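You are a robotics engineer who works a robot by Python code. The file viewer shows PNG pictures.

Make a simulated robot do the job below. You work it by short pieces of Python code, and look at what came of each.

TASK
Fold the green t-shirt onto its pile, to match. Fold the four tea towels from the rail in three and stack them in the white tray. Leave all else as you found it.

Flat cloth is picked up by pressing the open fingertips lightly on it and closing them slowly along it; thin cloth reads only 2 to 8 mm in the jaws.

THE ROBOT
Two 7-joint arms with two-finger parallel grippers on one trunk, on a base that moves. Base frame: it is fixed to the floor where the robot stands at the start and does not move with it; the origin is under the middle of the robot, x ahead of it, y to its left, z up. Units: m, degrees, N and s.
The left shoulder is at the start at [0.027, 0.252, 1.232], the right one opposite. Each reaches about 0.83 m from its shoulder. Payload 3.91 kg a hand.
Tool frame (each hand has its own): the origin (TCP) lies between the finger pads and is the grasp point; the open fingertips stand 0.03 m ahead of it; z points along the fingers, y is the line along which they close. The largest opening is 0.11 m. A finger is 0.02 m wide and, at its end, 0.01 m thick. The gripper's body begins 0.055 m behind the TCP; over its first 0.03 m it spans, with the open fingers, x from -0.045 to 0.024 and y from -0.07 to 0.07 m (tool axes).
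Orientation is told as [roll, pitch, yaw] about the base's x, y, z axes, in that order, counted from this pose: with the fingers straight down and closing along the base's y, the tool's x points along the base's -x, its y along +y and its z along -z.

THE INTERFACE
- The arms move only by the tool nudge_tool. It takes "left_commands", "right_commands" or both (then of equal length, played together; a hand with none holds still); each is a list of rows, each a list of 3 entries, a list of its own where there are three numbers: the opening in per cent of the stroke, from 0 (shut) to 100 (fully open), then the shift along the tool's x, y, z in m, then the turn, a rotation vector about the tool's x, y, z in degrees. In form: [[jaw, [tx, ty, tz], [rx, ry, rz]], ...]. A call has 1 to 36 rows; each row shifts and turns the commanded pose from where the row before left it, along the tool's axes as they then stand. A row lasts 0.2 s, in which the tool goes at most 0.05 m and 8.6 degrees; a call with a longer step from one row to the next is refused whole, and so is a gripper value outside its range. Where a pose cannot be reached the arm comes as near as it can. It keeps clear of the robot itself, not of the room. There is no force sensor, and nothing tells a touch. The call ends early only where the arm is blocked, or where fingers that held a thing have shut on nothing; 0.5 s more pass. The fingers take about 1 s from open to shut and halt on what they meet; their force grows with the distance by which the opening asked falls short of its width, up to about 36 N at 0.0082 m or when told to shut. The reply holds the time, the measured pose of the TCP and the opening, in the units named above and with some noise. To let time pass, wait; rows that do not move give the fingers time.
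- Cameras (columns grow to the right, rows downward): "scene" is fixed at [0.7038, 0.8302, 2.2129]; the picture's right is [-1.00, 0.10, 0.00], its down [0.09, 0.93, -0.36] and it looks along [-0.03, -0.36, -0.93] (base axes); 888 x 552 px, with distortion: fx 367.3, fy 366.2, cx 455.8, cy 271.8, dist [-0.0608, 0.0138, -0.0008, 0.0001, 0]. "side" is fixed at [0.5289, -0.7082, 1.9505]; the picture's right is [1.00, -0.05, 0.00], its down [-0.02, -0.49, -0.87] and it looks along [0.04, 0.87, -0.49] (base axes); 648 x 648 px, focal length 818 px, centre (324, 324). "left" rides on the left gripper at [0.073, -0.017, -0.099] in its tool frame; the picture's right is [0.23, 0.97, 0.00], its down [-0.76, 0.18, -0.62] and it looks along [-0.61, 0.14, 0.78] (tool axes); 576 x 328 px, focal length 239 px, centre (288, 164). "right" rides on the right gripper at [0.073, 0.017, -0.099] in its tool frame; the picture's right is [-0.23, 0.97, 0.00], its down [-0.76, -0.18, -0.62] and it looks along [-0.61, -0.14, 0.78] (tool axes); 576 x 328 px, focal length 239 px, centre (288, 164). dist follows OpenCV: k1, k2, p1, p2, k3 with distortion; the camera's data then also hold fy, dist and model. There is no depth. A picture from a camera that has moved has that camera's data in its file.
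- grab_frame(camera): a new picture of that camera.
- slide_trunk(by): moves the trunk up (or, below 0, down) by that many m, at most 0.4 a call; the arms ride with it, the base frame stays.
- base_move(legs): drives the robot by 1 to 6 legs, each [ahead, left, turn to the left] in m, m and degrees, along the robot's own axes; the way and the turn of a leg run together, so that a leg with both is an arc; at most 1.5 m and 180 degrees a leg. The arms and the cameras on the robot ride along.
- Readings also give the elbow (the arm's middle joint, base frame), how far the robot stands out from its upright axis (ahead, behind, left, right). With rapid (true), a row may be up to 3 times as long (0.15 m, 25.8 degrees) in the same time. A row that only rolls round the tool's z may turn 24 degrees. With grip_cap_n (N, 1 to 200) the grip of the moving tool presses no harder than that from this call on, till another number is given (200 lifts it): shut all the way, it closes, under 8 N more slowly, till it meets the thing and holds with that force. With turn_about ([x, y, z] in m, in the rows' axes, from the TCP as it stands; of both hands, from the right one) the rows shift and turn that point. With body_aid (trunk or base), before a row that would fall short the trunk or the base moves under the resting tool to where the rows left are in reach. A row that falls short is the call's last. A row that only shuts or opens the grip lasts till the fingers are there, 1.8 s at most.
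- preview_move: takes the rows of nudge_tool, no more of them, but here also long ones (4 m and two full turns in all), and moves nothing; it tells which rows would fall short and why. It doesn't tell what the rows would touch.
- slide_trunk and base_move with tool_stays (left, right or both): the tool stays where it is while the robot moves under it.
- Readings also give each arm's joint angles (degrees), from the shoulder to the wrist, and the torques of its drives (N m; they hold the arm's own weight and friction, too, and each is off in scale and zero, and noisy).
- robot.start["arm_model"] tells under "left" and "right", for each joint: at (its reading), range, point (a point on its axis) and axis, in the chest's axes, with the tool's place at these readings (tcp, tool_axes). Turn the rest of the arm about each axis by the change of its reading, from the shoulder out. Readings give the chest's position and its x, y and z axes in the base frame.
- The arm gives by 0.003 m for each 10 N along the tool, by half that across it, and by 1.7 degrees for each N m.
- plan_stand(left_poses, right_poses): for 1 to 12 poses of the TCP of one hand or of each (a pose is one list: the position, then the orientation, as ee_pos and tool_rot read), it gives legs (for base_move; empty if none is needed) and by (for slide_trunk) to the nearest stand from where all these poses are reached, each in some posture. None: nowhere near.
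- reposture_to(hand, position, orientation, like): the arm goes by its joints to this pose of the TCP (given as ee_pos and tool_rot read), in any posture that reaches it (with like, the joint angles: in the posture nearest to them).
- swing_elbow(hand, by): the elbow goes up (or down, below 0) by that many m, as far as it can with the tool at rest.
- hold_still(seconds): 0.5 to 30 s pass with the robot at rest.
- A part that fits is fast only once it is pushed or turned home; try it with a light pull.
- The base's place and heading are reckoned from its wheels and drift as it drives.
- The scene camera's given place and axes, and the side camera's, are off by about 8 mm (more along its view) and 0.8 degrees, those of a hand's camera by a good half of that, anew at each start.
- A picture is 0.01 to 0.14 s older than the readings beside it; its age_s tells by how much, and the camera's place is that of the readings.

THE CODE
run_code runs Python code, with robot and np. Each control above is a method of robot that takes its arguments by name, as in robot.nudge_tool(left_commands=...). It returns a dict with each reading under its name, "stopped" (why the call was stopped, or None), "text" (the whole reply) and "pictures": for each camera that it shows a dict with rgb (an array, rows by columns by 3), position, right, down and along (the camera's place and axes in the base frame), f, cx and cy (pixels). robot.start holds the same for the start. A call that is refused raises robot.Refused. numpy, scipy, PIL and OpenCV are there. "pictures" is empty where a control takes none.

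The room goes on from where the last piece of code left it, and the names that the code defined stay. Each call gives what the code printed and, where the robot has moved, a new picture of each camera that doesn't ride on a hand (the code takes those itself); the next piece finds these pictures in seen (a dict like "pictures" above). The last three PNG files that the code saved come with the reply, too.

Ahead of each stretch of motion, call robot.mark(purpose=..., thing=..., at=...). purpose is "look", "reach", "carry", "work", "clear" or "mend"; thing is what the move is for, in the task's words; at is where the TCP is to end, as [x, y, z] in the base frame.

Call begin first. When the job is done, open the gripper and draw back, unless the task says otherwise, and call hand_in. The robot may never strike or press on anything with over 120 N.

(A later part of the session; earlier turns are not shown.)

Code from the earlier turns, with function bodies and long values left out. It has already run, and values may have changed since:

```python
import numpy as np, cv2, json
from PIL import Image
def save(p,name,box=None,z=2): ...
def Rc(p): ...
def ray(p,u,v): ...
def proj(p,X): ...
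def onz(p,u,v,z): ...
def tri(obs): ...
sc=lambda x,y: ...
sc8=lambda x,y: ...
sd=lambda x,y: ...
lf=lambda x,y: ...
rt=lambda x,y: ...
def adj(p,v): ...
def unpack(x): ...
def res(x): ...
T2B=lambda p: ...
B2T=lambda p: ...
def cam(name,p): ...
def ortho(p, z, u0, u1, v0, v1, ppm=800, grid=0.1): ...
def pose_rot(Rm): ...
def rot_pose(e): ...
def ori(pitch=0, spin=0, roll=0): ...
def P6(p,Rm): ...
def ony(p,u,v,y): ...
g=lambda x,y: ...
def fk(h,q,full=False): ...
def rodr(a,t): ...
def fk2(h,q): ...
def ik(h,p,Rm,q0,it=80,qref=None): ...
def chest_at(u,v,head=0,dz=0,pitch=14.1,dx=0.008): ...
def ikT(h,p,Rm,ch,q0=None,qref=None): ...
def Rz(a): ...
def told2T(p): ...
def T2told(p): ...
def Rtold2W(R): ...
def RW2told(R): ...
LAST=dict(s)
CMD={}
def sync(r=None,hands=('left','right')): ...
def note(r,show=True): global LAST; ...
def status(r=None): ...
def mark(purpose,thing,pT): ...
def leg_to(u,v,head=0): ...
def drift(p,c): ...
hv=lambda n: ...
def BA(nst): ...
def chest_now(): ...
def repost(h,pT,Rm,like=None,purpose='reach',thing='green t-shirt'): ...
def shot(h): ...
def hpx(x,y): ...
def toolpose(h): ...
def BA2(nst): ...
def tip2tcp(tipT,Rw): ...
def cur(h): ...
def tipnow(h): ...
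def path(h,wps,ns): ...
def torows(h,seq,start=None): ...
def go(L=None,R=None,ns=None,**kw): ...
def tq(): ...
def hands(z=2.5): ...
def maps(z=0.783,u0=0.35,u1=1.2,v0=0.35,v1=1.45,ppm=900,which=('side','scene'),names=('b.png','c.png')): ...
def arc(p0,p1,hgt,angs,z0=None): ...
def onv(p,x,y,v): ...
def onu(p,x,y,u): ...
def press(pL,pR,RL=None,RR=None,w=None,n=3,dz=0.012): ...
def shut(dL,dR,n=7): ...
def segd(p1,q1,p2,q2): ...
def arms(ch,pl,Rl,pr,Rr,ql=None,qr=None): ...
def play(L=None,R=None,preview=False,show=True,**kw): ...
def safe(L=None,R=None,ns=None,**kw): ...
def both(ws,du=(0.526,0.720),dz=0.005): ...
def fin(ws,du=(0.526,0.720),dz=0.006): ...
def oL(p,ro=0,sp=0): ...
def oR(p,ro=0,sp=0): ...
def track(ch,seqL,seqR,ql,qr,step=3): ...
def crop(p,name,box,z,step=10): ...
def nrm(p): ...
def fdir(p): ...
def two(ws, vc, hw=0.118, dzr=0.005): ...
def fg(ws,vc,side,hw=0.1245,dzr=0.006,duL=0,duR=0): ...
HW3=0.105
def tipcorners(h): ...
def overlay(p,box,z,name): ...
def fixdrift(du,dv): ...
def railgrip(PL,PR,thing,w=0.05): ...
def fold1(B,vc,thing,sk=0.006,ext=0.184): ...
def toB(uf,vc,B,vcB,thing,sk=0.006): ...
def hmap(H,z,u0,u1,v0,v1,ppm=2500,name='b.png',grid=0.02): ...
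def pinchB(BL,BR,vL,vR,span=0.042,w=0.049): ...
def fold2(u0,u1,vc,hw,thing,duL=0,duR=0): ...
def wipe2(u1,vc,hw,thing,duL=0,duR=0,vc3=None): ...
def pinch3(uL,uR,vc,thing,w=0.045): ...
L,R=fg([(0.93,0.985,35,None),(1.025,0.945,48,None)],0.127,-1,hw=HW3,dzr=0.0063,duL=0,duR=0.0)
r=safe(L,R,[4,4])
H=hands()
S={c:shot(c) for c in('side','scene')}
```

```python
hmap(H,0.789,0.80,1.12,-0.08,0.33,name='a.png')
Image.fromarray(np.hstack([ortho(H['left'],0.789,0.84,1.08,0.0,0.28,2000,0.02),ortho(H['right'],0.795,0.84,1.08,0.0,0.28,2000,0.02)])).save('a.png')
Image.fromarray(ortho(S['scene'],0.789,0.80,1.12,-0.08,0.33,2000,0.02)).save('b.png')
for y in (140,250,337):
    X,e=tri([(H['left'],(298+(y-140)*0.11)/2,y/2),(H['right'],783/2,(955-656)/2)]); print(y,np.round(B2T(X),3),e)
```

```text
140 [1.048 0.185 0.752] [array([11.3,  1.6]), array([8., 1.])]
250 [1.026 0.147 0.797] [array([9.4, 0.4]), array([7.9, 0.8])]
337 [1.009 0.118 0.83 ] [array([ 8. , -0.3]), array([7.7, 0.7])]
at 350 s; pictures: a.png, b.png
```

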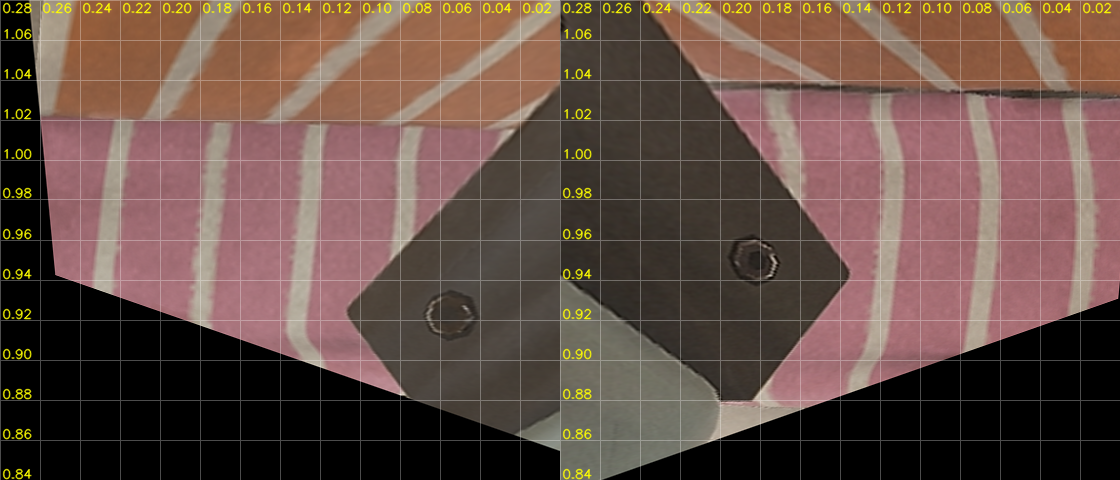

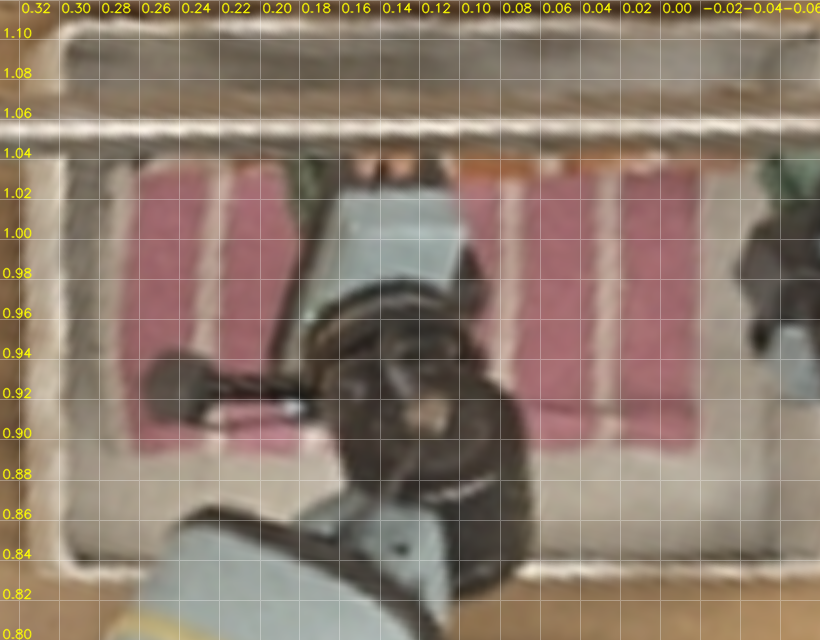

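```python
def laytray(vt,uf,zt,hang=0.115):
    # uf: far edge of the stack, zt: top of the stack
    h=zt+hang
    L,R=fg([(uf-0.009,h+0.014,52,None),(uf-0.012,h-0.008,52,None),(uf-0.061,h-0.017,45,None),(uf-0.089,zt+0.073,39,None),(uf-0.111,zt+0.043,31,None),(uf-0.123,zt+0.018,25,None)],vt,-1,hw=HW3,dzr=0.0063,duL=0.002,duR=-0.002)
    return L,R
L,R=laytray(0.129,1.041,0.795)
r=safe(L[:3],R[:3],[2,2,4])
H=hands()
S={c:shot(c) for c in('side',)}
crop(S['side'],'b.png',(480,500,648,648),6)
```

```text
rows 8 max step 0.0175 2.0 every row is in reach
l T [0.9601 0.234  0.914 ] err [-0.7 -0.1 -0.2] w 0.0024 q [96, 3, -108, 55, 44, -51, -10] elb [0.63 0.45 1.16]
r T [0.9561 0.0248 0.9209] err [-0.8  0.6  0.4] w 0.0031 q [97, 27, -105, 74, 40, -46, -16] elb [ 0.61 -0.17  1.16]
base T [0.272 0.216] head -0.6 chest [0.284 0.212 1.227] pitch 16.1 t 352.6
at 353 s; pictures: scene, side, a.png, b.png
```

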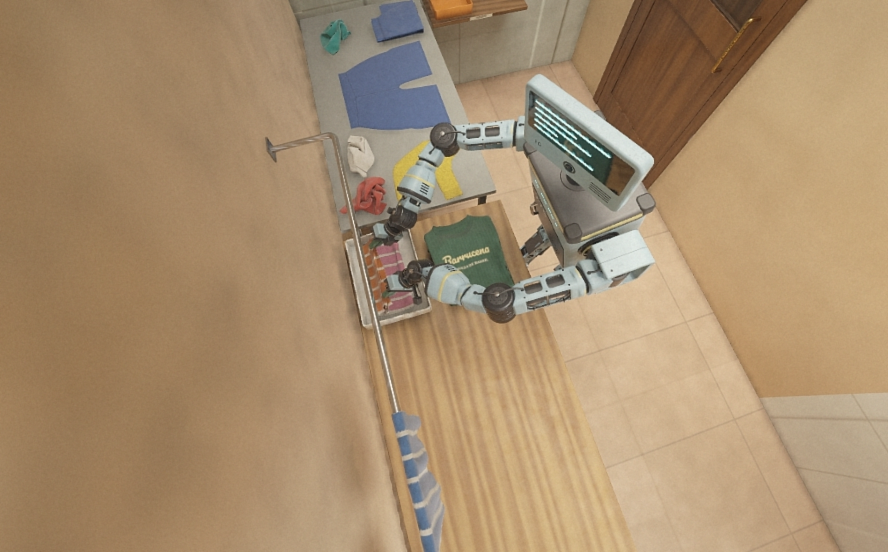

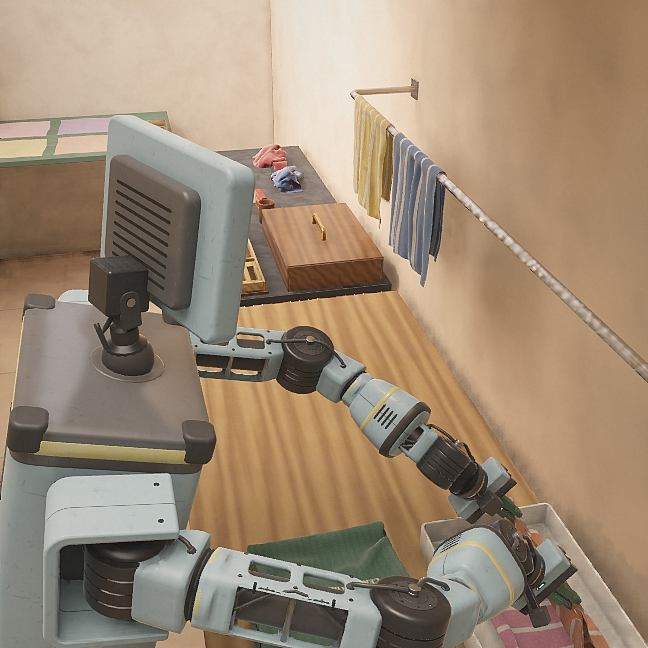

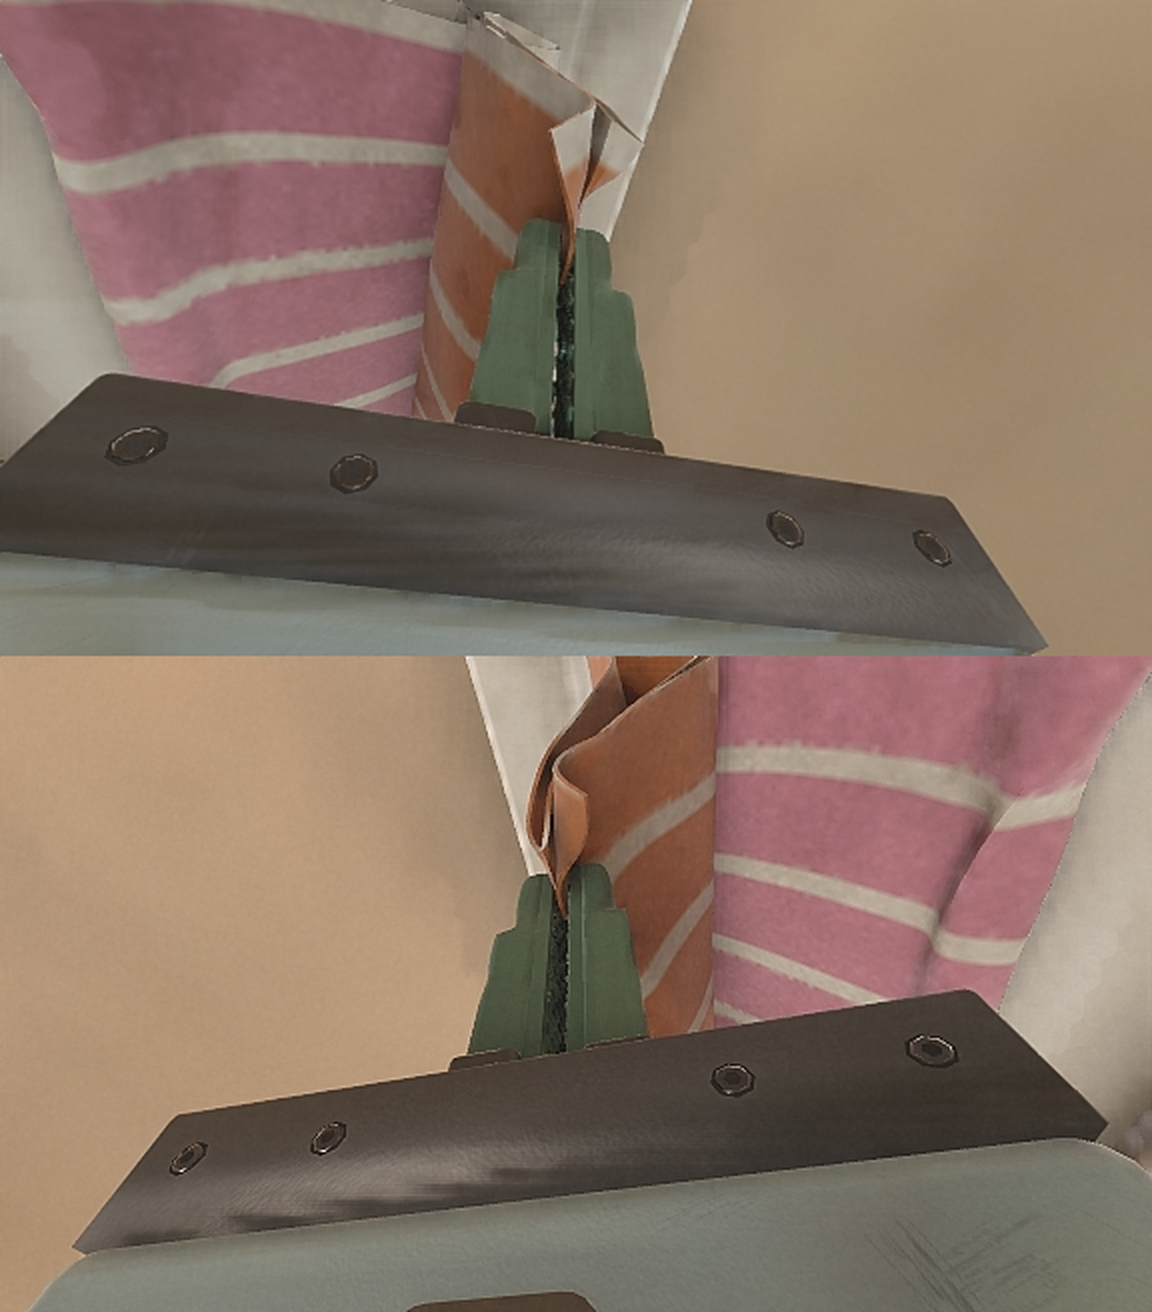

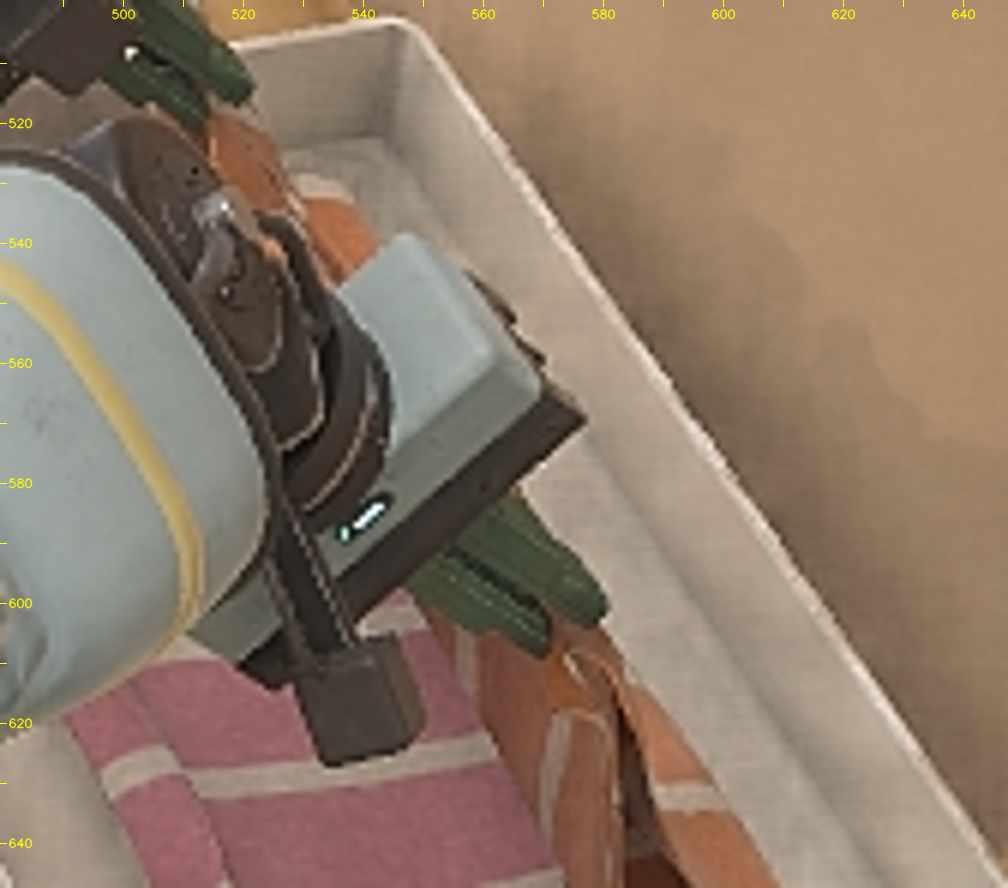

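```python
r=safe(L[3:],R[3:],[2,2,2])
H=hands()
S={c:shot(c) for c in('side','scene')}
crop(S['side'],'b.png',(420,490,648,648),5)
hmap(H,0.797,0.80,1.12,-0.08,0.33,name='c.png')
```

```text
rows 6 max step 0.0174 4.0 every row is in reach
l T [0.9065 0.2339 0.8405] err [-0.8 -0.2  0.3] w 0.0024 q [90, 1, -103, 49, 62, -56, -28] elb [0.62 0.44 1.12]
r T [0.9027 0.0244 0.847 ] err [-0.7  0.2  0.5] w 0.0031 q [94, 25, -106, 69, 64, -50, -32] elb [ 0.61 -0.16  1.15]
base T [0.271 0.216] head -0.6 chest [0.284 0.212 1.227] pitch 16.0 t 354.8
at 355 s; pictures: scene, side, a.png, b.png, c.png
```

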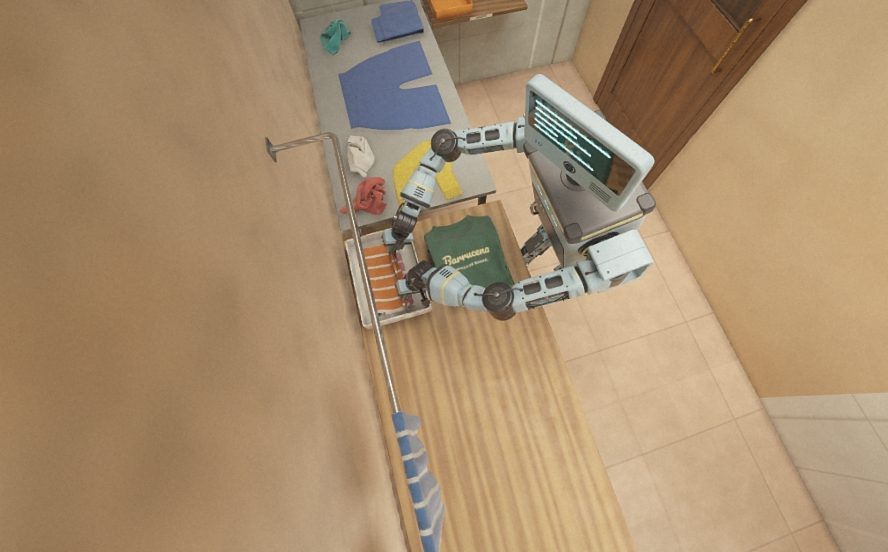

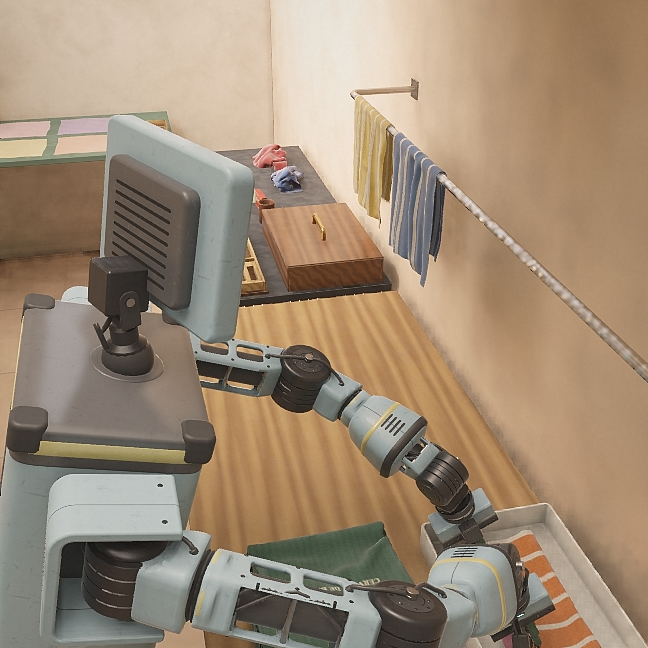

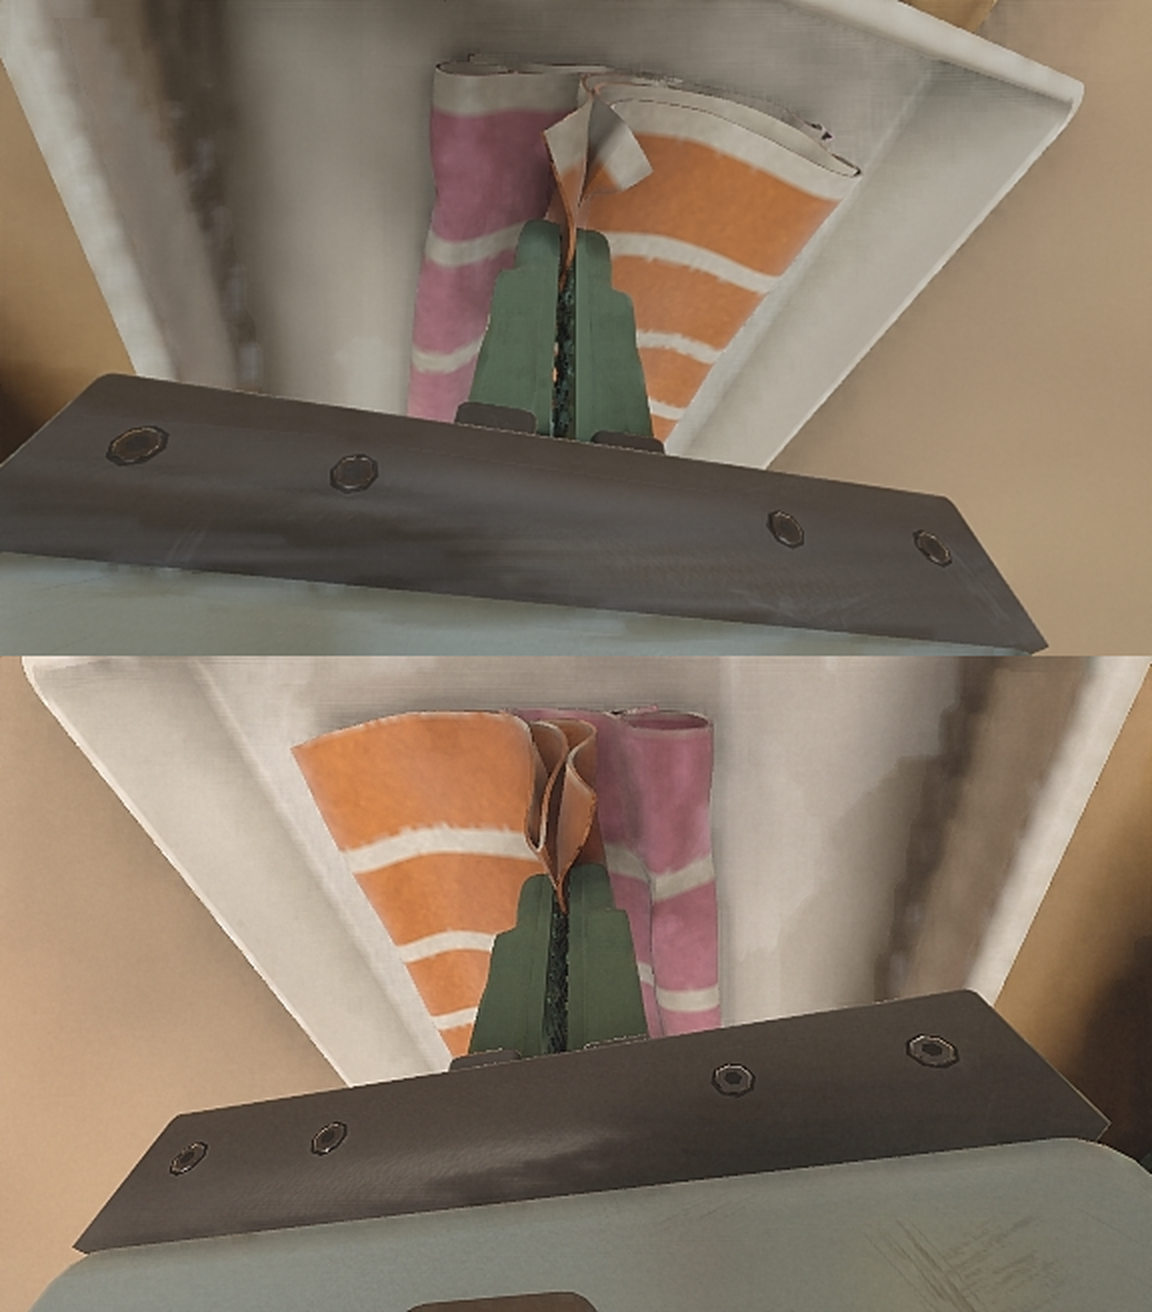

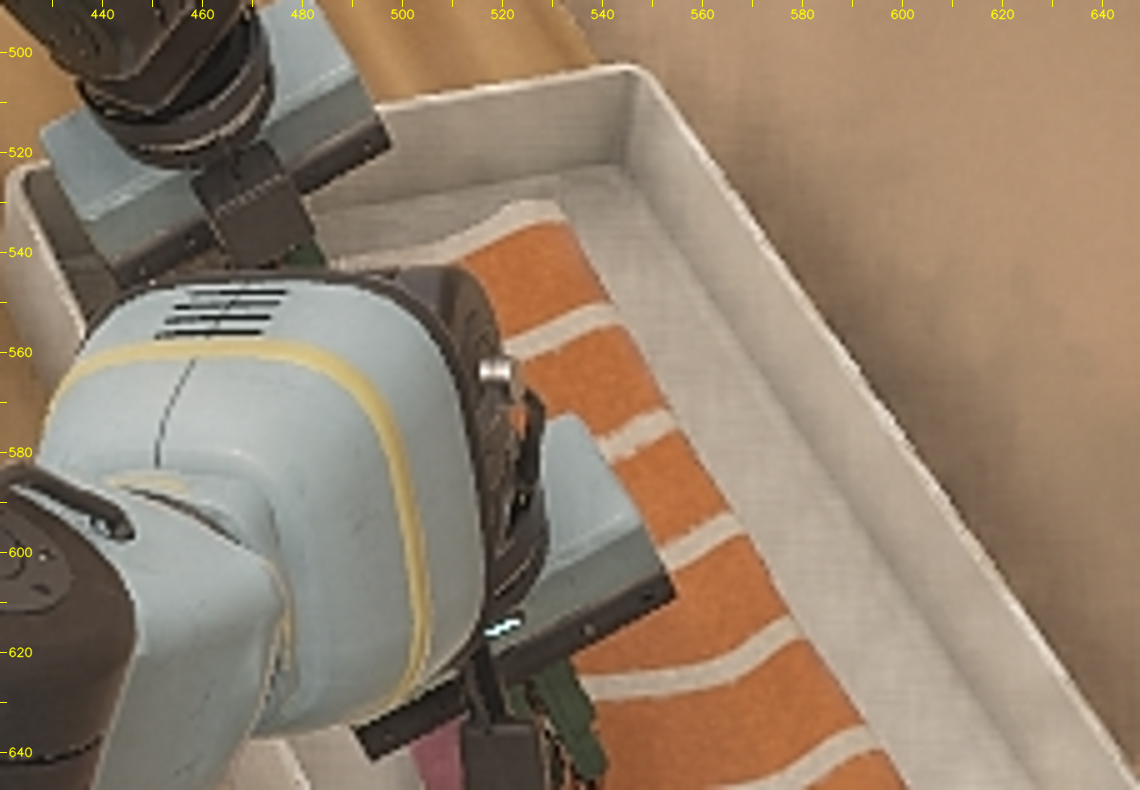

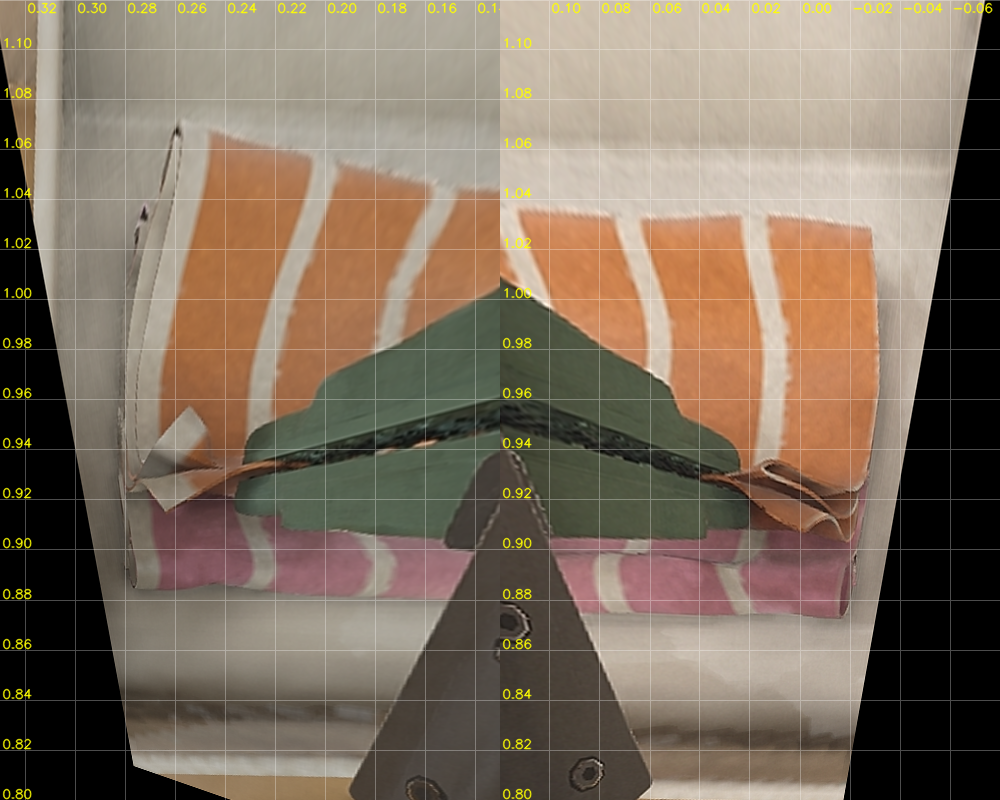

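```python
def release(vt,ut,zt,thing):
    mark('clear',thing,[0.85,0.29,0.975]); z=zt+0.02
    L,R=fg([(ut,z,19,0.018),(ut+0.002,z,13,0.03),(ut-0.016,z-0.004,8,0.026),(ut-0.036,z-0.006,6,0.016),(ut-0.033,z+0.035,10,0.02)],vt,1,hw=HW3,dzr=0.0063,duL=0.002,duR=-0.002)
    L2,R2=two([(0.875,0.945,35,0.045)],vt+0.02,0.115)
    safe(L+L2,R+R2,[2,2,2,2,2,4])
release(0.129,0.918,0.795,'orange tea towel')
H=hands()
S={c:shot(c) for c in('side','scene')}
crop(S['side'],'b.png',(420,490,648,648),5)
Image.fromarray(ortho(S['scene'],0.797,0.78,1.15,-0.12,0.38,1800)).save('c.png')
```

```text
rows 14 max step 0.0274 6.2 every row is in reach
l T [0.8568 0.2647 0.9699] err [-1.1  0.6  0.3] w 0.0451 q [104, 18, -104, 90, 52, -68, -6] elb [0.63 0.54 1.2 ]
r T [0.8567 0.0354 0.9754] err [-1.4  1.2  0.8] w 0.0449 q [106, 36, -106, 99, 52, -62, -13] elb [ 0.59 -0.21  1.21]
base T [0.272 0.216] head -0.6 chest [0.284 0.213 1.227] pitch 16.0 t 358.1
at 358 s; pictures: scene, side, a.png, b.png, c.png
```

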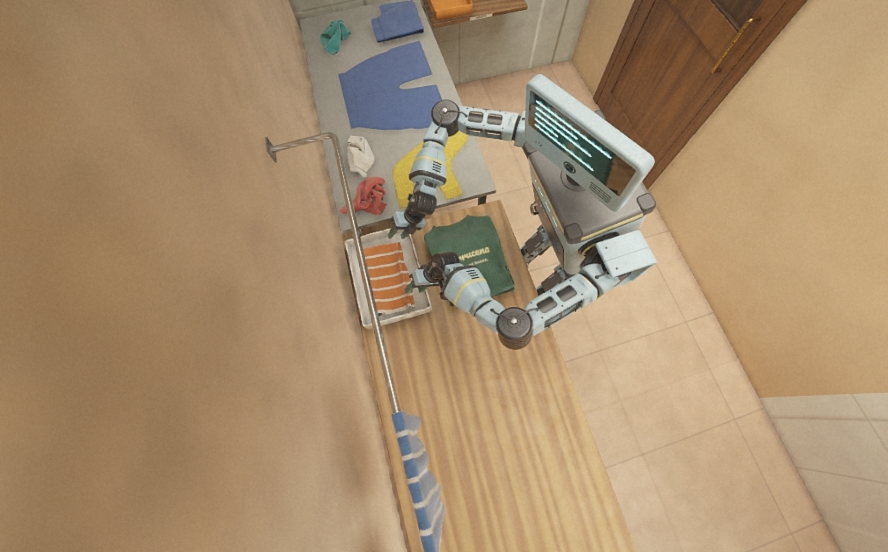

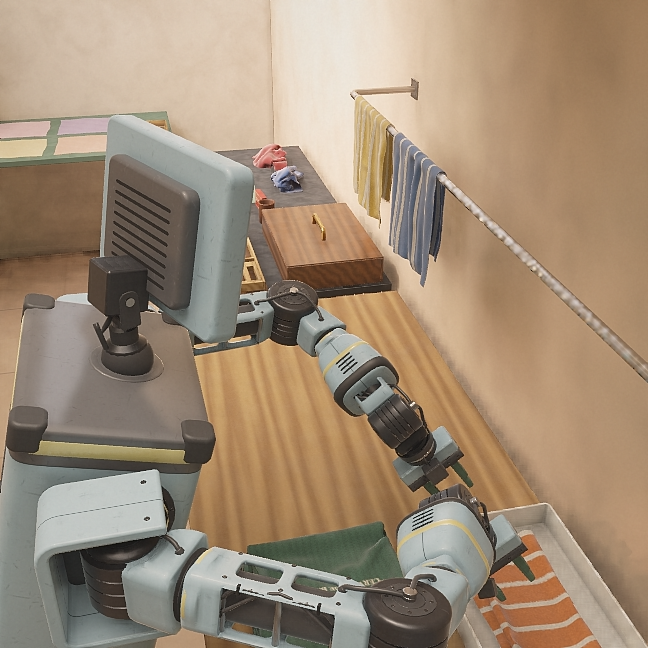

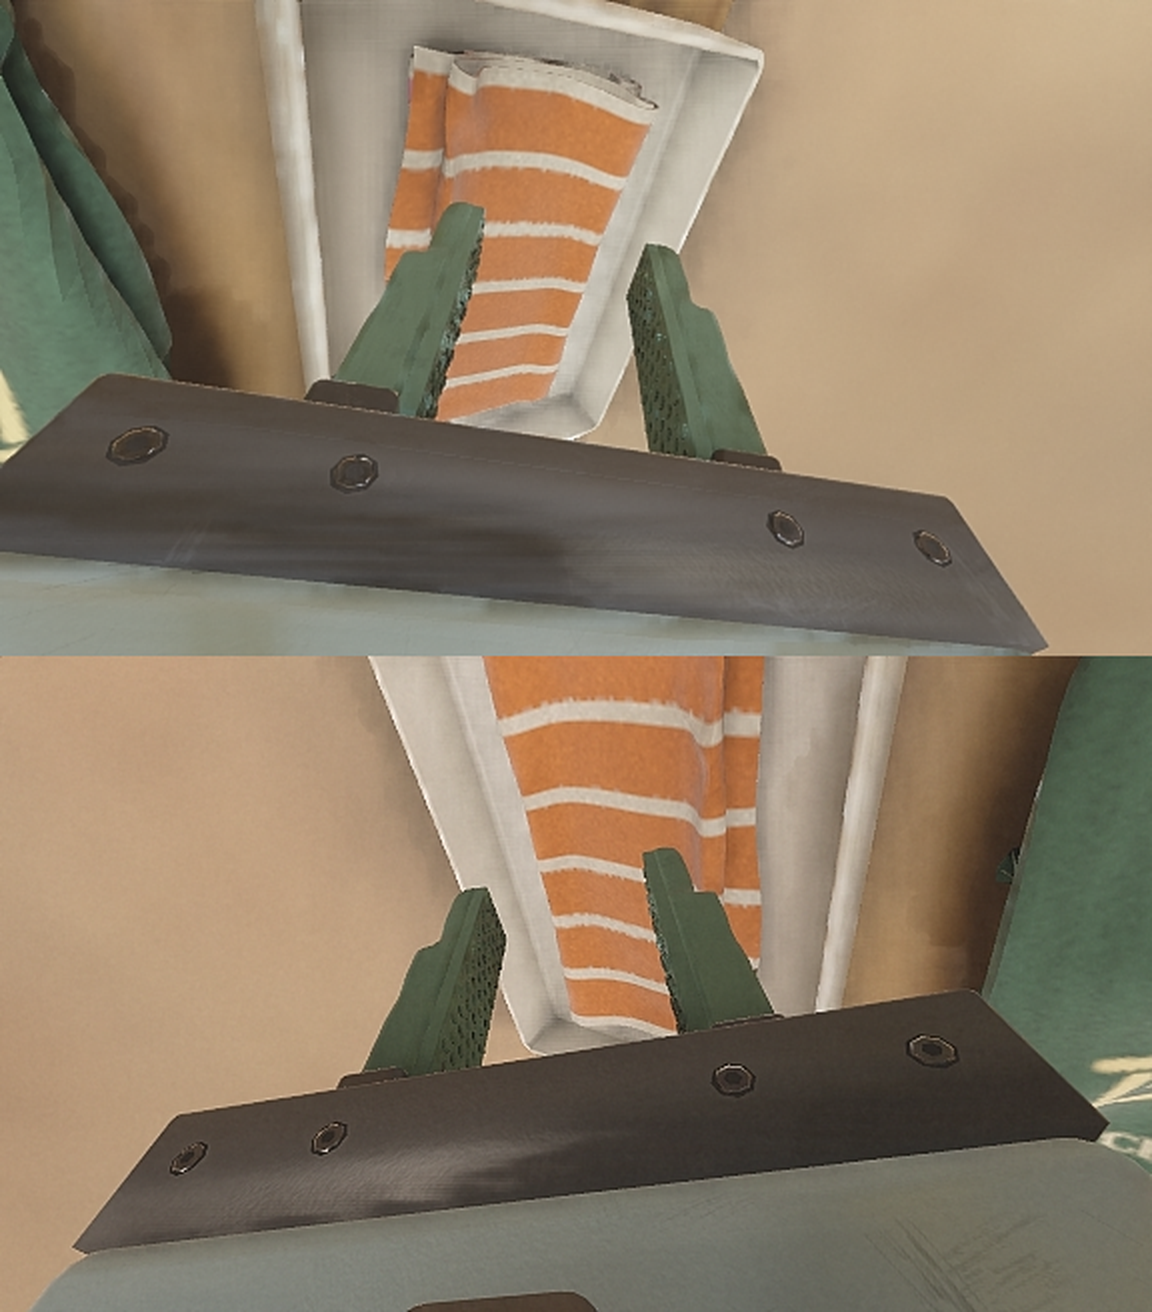

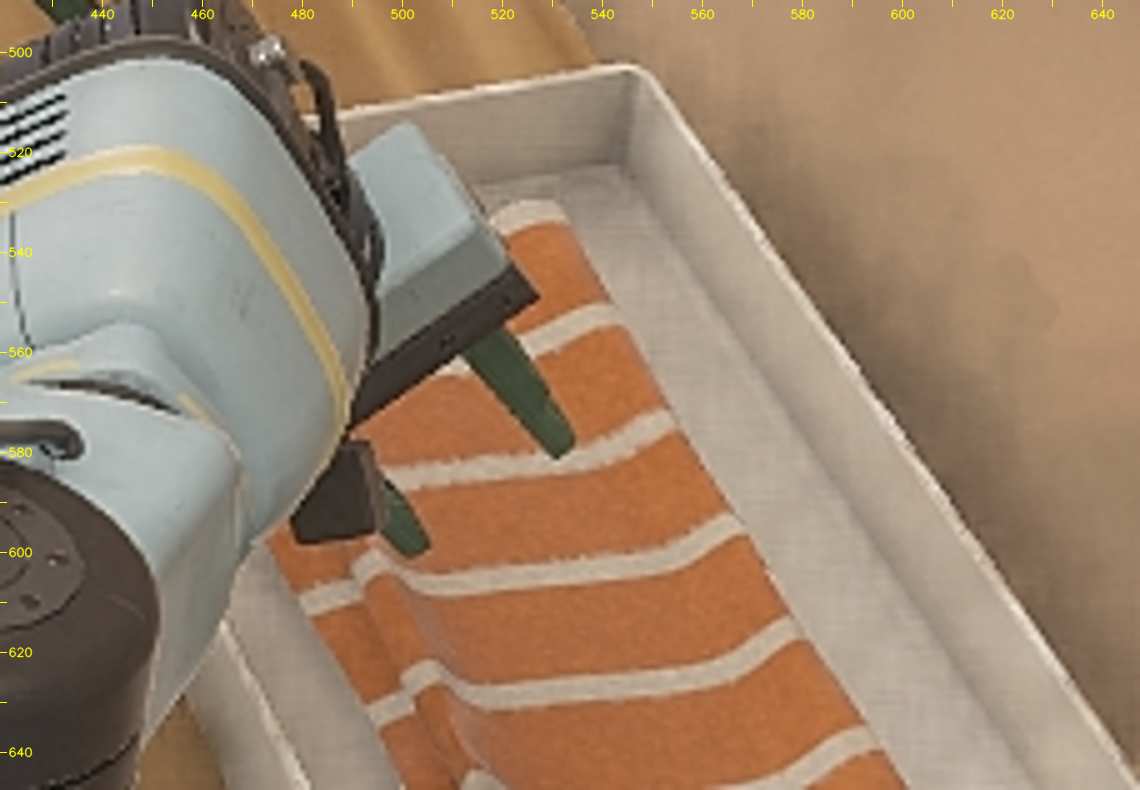

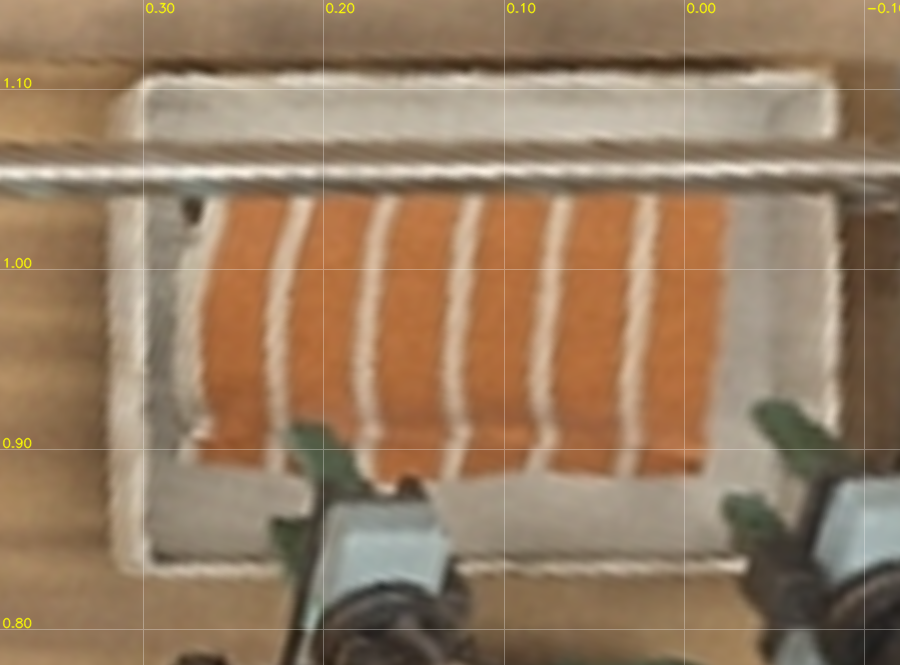

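```python
mark('reach','blue tea towel',[0.93,0.93,1.15])
r=robot.base_move(legs=[leg_to(0.24,0.81,0)]); note(r,False); sync(r); status(r)
L,R=two([(0.85,1.02,87,0.05),(0.865,1.095,138,0.05)],0.81,0.125,0.0)
r=safe(L,R,[7,6])
S={c:shot(c) for c in('left','right','side','scene')}
crop(S['left'],'a.png',(170,20,420,230),4)
crop(S['right'],'b.png',(170,20,420,230),4)
im1=Image.fromarray(S['side']['rgb']); 
overlay(S['side'],(290,200,450,380),5,'c.png')
```

```text
l T [0.8216 0.8607 0.9699] err [0. 0. 0.] w 0.0451 q [104, 18, -104, 90, 52, -68, -6] elb [0.59 1.14 1.2 ]
r T [0.8233 0.6309 0.9755] err [0. 0. 0.] w 0.0449 q [106, 36, -106, 99, 52, -62, -14] elb [0.56 0.38 1.21]
base T [0.233 0.806] head 0.1 chest [0.249 0.804 1.227] pitch 16.0 t 363.9
rows 13 max step 0.0178 8.5 every row is in reach
l T [0.8447 0.9365 1.0716] err [-0.5  1.4 -1.1] w 0.0511 q [88, 19, -116, 74, -63, -99, 43] elb [0.57 1.14 1.11]
r T [0.8462 0.6856 1.0718] err [ 1.1  0.9 -0.9] w 0.0509 q [89, 17, -117, 73, -61, -100, 43] elb [0.58 0.48 1.11]
base T [0.233 0.806] head 0.1 chest [0.25  0.805 1.227] pitch 16.1 t 367.5
at 368 s; pictures: scene, side, a.png, b.png, c.png
```

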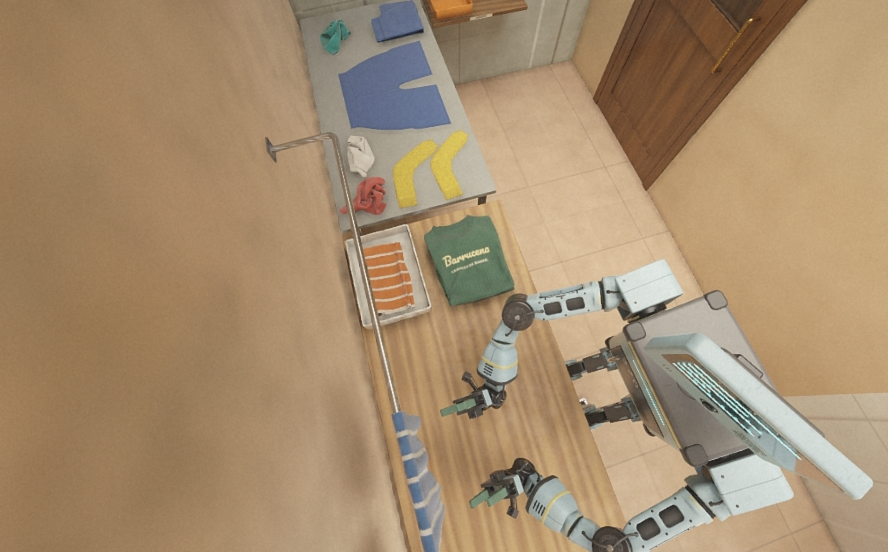

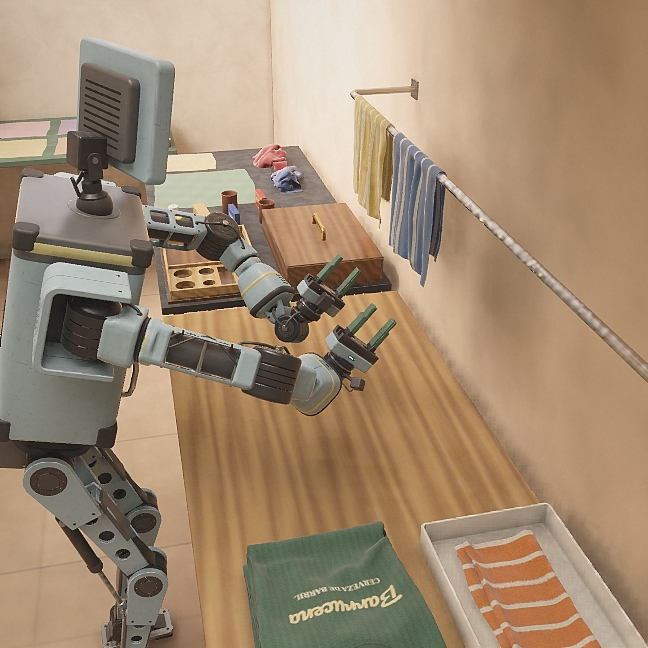

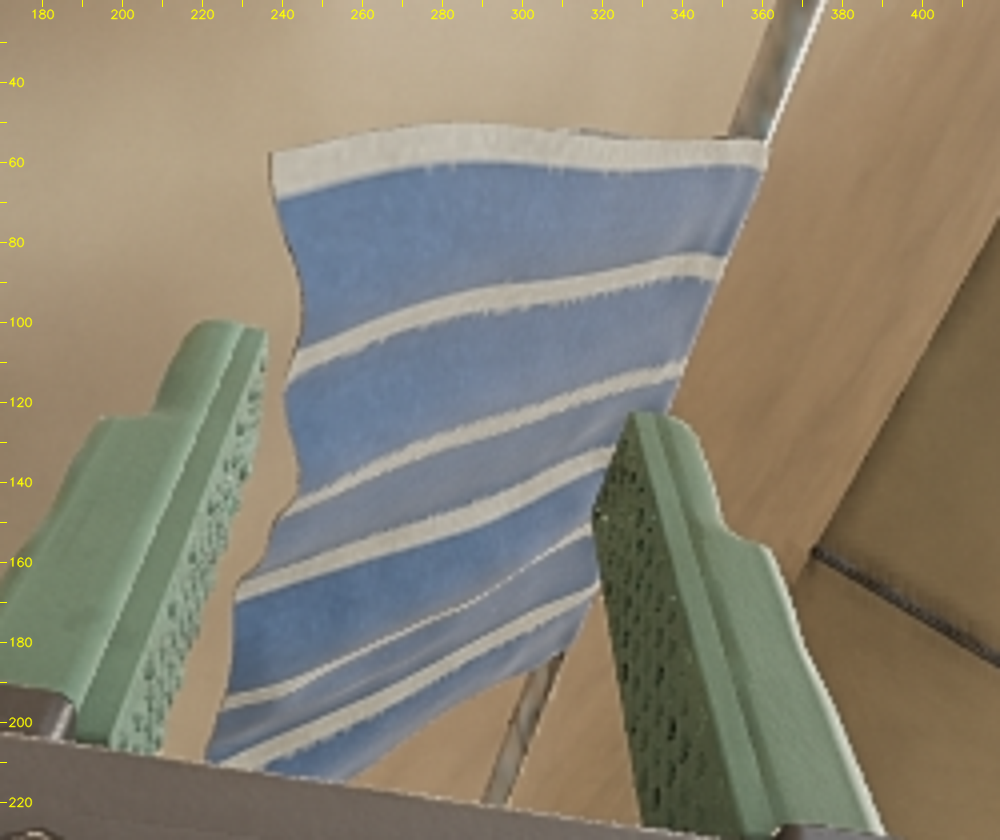

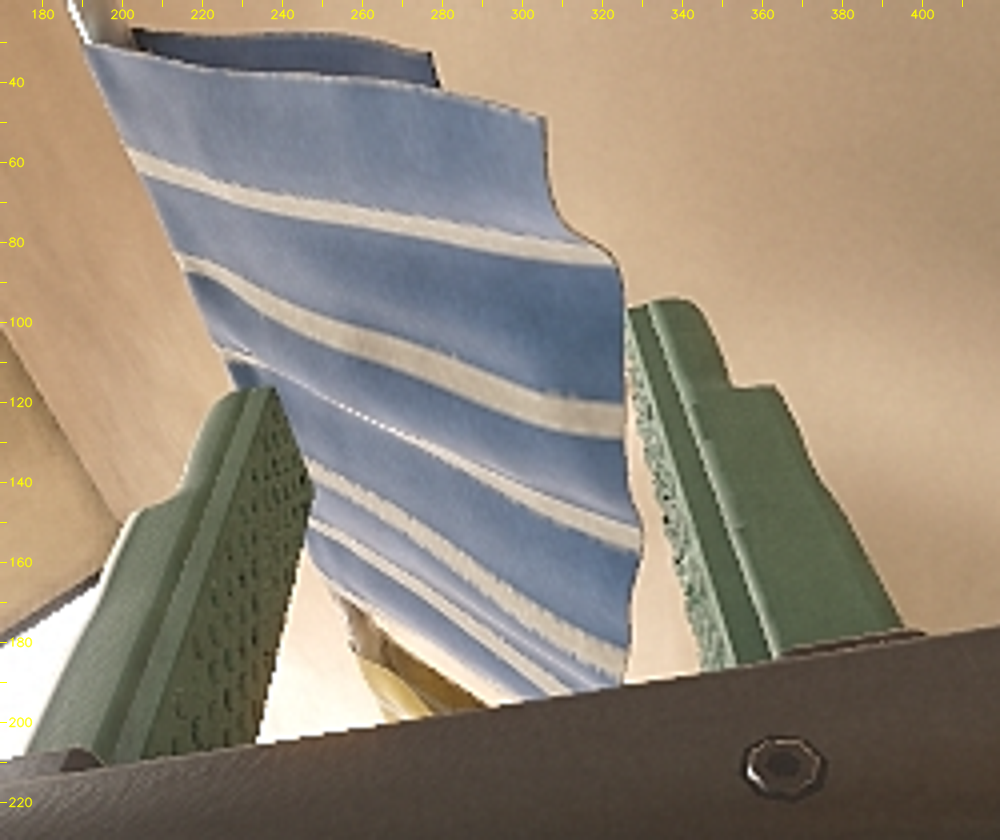

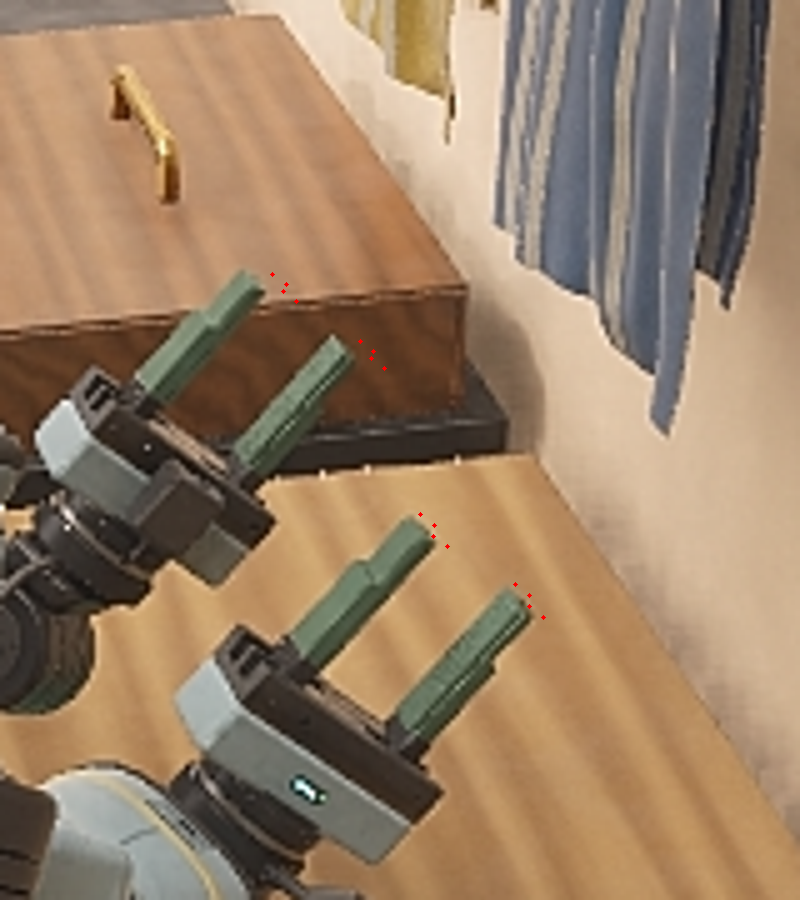

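```python
overlay(S['scene'],(385,385,515,552),6,'a.png')
crop(S['side'],'b.png',(375,215,455,300),10)
for h in('left','right'):
    c=tipcorners(h).mean(0); print(h,proj(S['side'],c),proj(S['scene'],c))
```

```text
left [[355.28553514 263.85996161]] [[473.99443765 502.02025881]]
right [[385.92311598 312.73530967]] [[447.35546896 407.98531354]]
at 368 s; pictures: a.png, b.png
```

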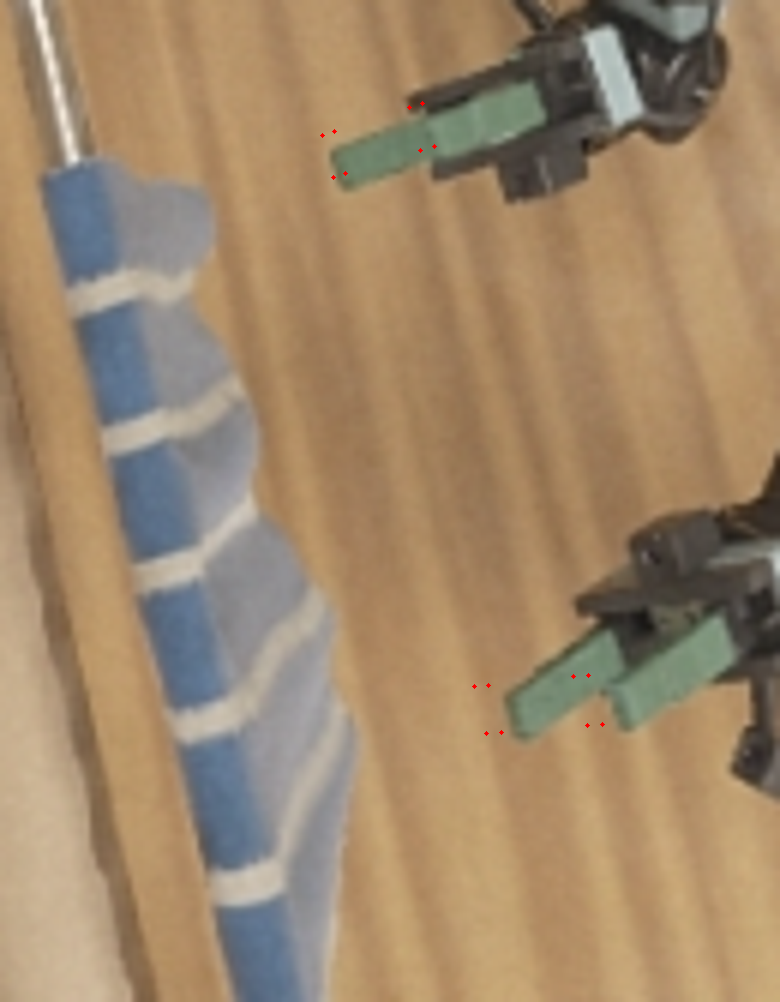

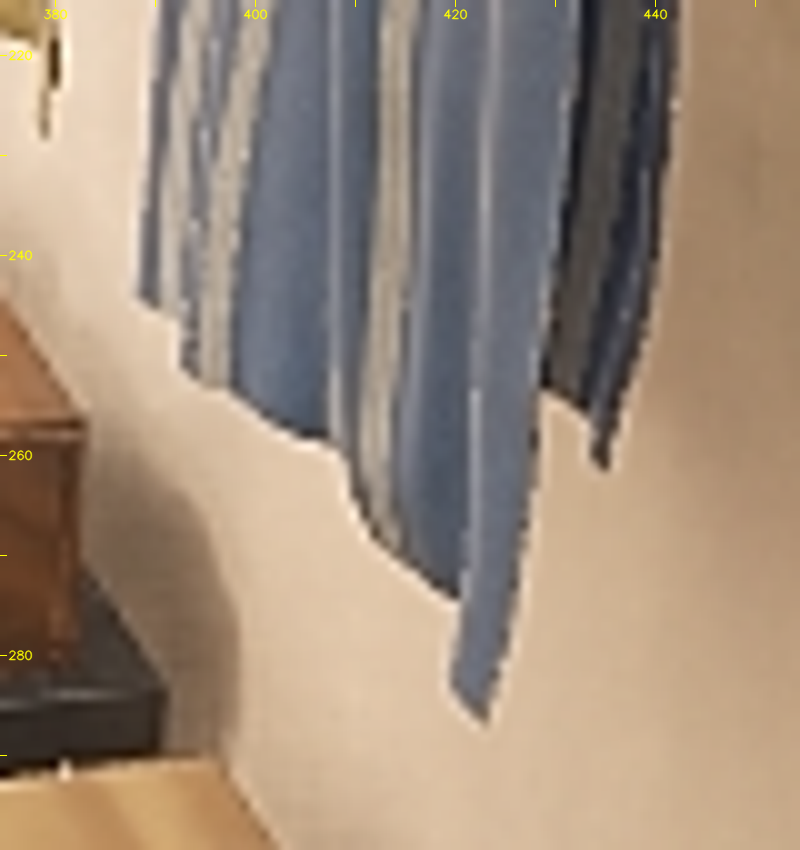

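```python
fixdrift(-0.009,0.006)
S={c:shot(c) for c in('left','right','side','scene')}
pts={'s1':dict(left=(242,111),side=(391.5,246),scene=(441.5,502)),
's2':dict(left=(241,148),right=(326,186),side=(395.5,253.5),scene=(438,484.5)),
's3':dict(left=(228.5,167),right=(330,154),scene=(427,469.5)),
's4':dict(left=(225,196),right=(325.5,125),side=(412.5,268.5),scene=(425,449)),
's5':dict(right=(322,84),scene=(416.5,432)),
'cornerR':dict(right=(305.5,48.5),side=(423,287),scene=(419,416)),
}
for k,d in pts.items():
    X,e=tri([(S[c],*xy) for c,xy in d.items()]); print(k,np.round(B2T(X),4),[x.tolist() for x in e])
for z in (1.145,1.15,1.155): print(np.round(B2T(onz(S['left'],237,57.5,z)),4),np.round(B2T(onz(S['left'],244.5,92,z)),4),np.round(B2T(onz(S['right'],308.5,72,z)),4))
```

```text
s1 [0.9424 0.8993 1.147 ] [[2.1, -2.9], [0.1, 0.9], [-0.2, -0.9]]
s2 [0.9387 0.8537 1.1514] [[3.3, -3.0], [2.4, 2.1], [0.4, -0.3], [-0.3, -2.4]]
s3 [0.9566 0.8115 1.1526] [[3.2, -2.9], [2.9, 2.2], [-0.4, -2.4]]
s4 [0.9504 0.7646 1.149 ] [[4.2, -2.7], [1.9, 2.8], [0.4, 1.7], [-0.6, -1.4]]
s5 [0.9602 0.7201 1.1581] [[-0.2, 1.4], [-0.4, -0.4]]
cornerR [0.9434 0.6801 1.1524] [[2.7, 3.0], [-0.6, -1.0], [-0.4, -1.6]]
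[0.9584 0.9433 1.145 ] [0.9428 0.9167 1.145 ] [0.9327 0.6941 1.145 ]
[0.9642 0.941  1.15  ] [0.948  0.9135 1.15  ] [0.9373 0.6963 1.15  ]
[0.97   0.9387 1.155 ] [0.9533 0.9104 1.155 ] [0.9419 0.6985 1.155 ]
at 368 s; pictures: none, as the robot has not moved
```

```python
r=railgrip([0.956,0.926,1.174],[0.947,0.697,1.180],'blue tea towel')
H=hands()
```

```text
rows 6 max step 0.0399 0.7 every row is in reach
l T [0.9552 0.9268 1.1348] err [-0.8  0.7 -0.1] w 0.0511 q [89, 2, -110, 31, -62, -79, 62] elb [0.58 1.04 1.11]
r T [0.9477 0.6981 1.1418] err [0.6 1.2 0.9] w 0.0509 q [91, 5, -111, 39, -60, -82, 58] elb [0.58 0.56 1.12]
base T [0.224 0.812] head 0.1 chest [0.241 0.811 1.227] pitch 16.1 t 369.9
at 370 s; pictures: scene, side, a.png
```

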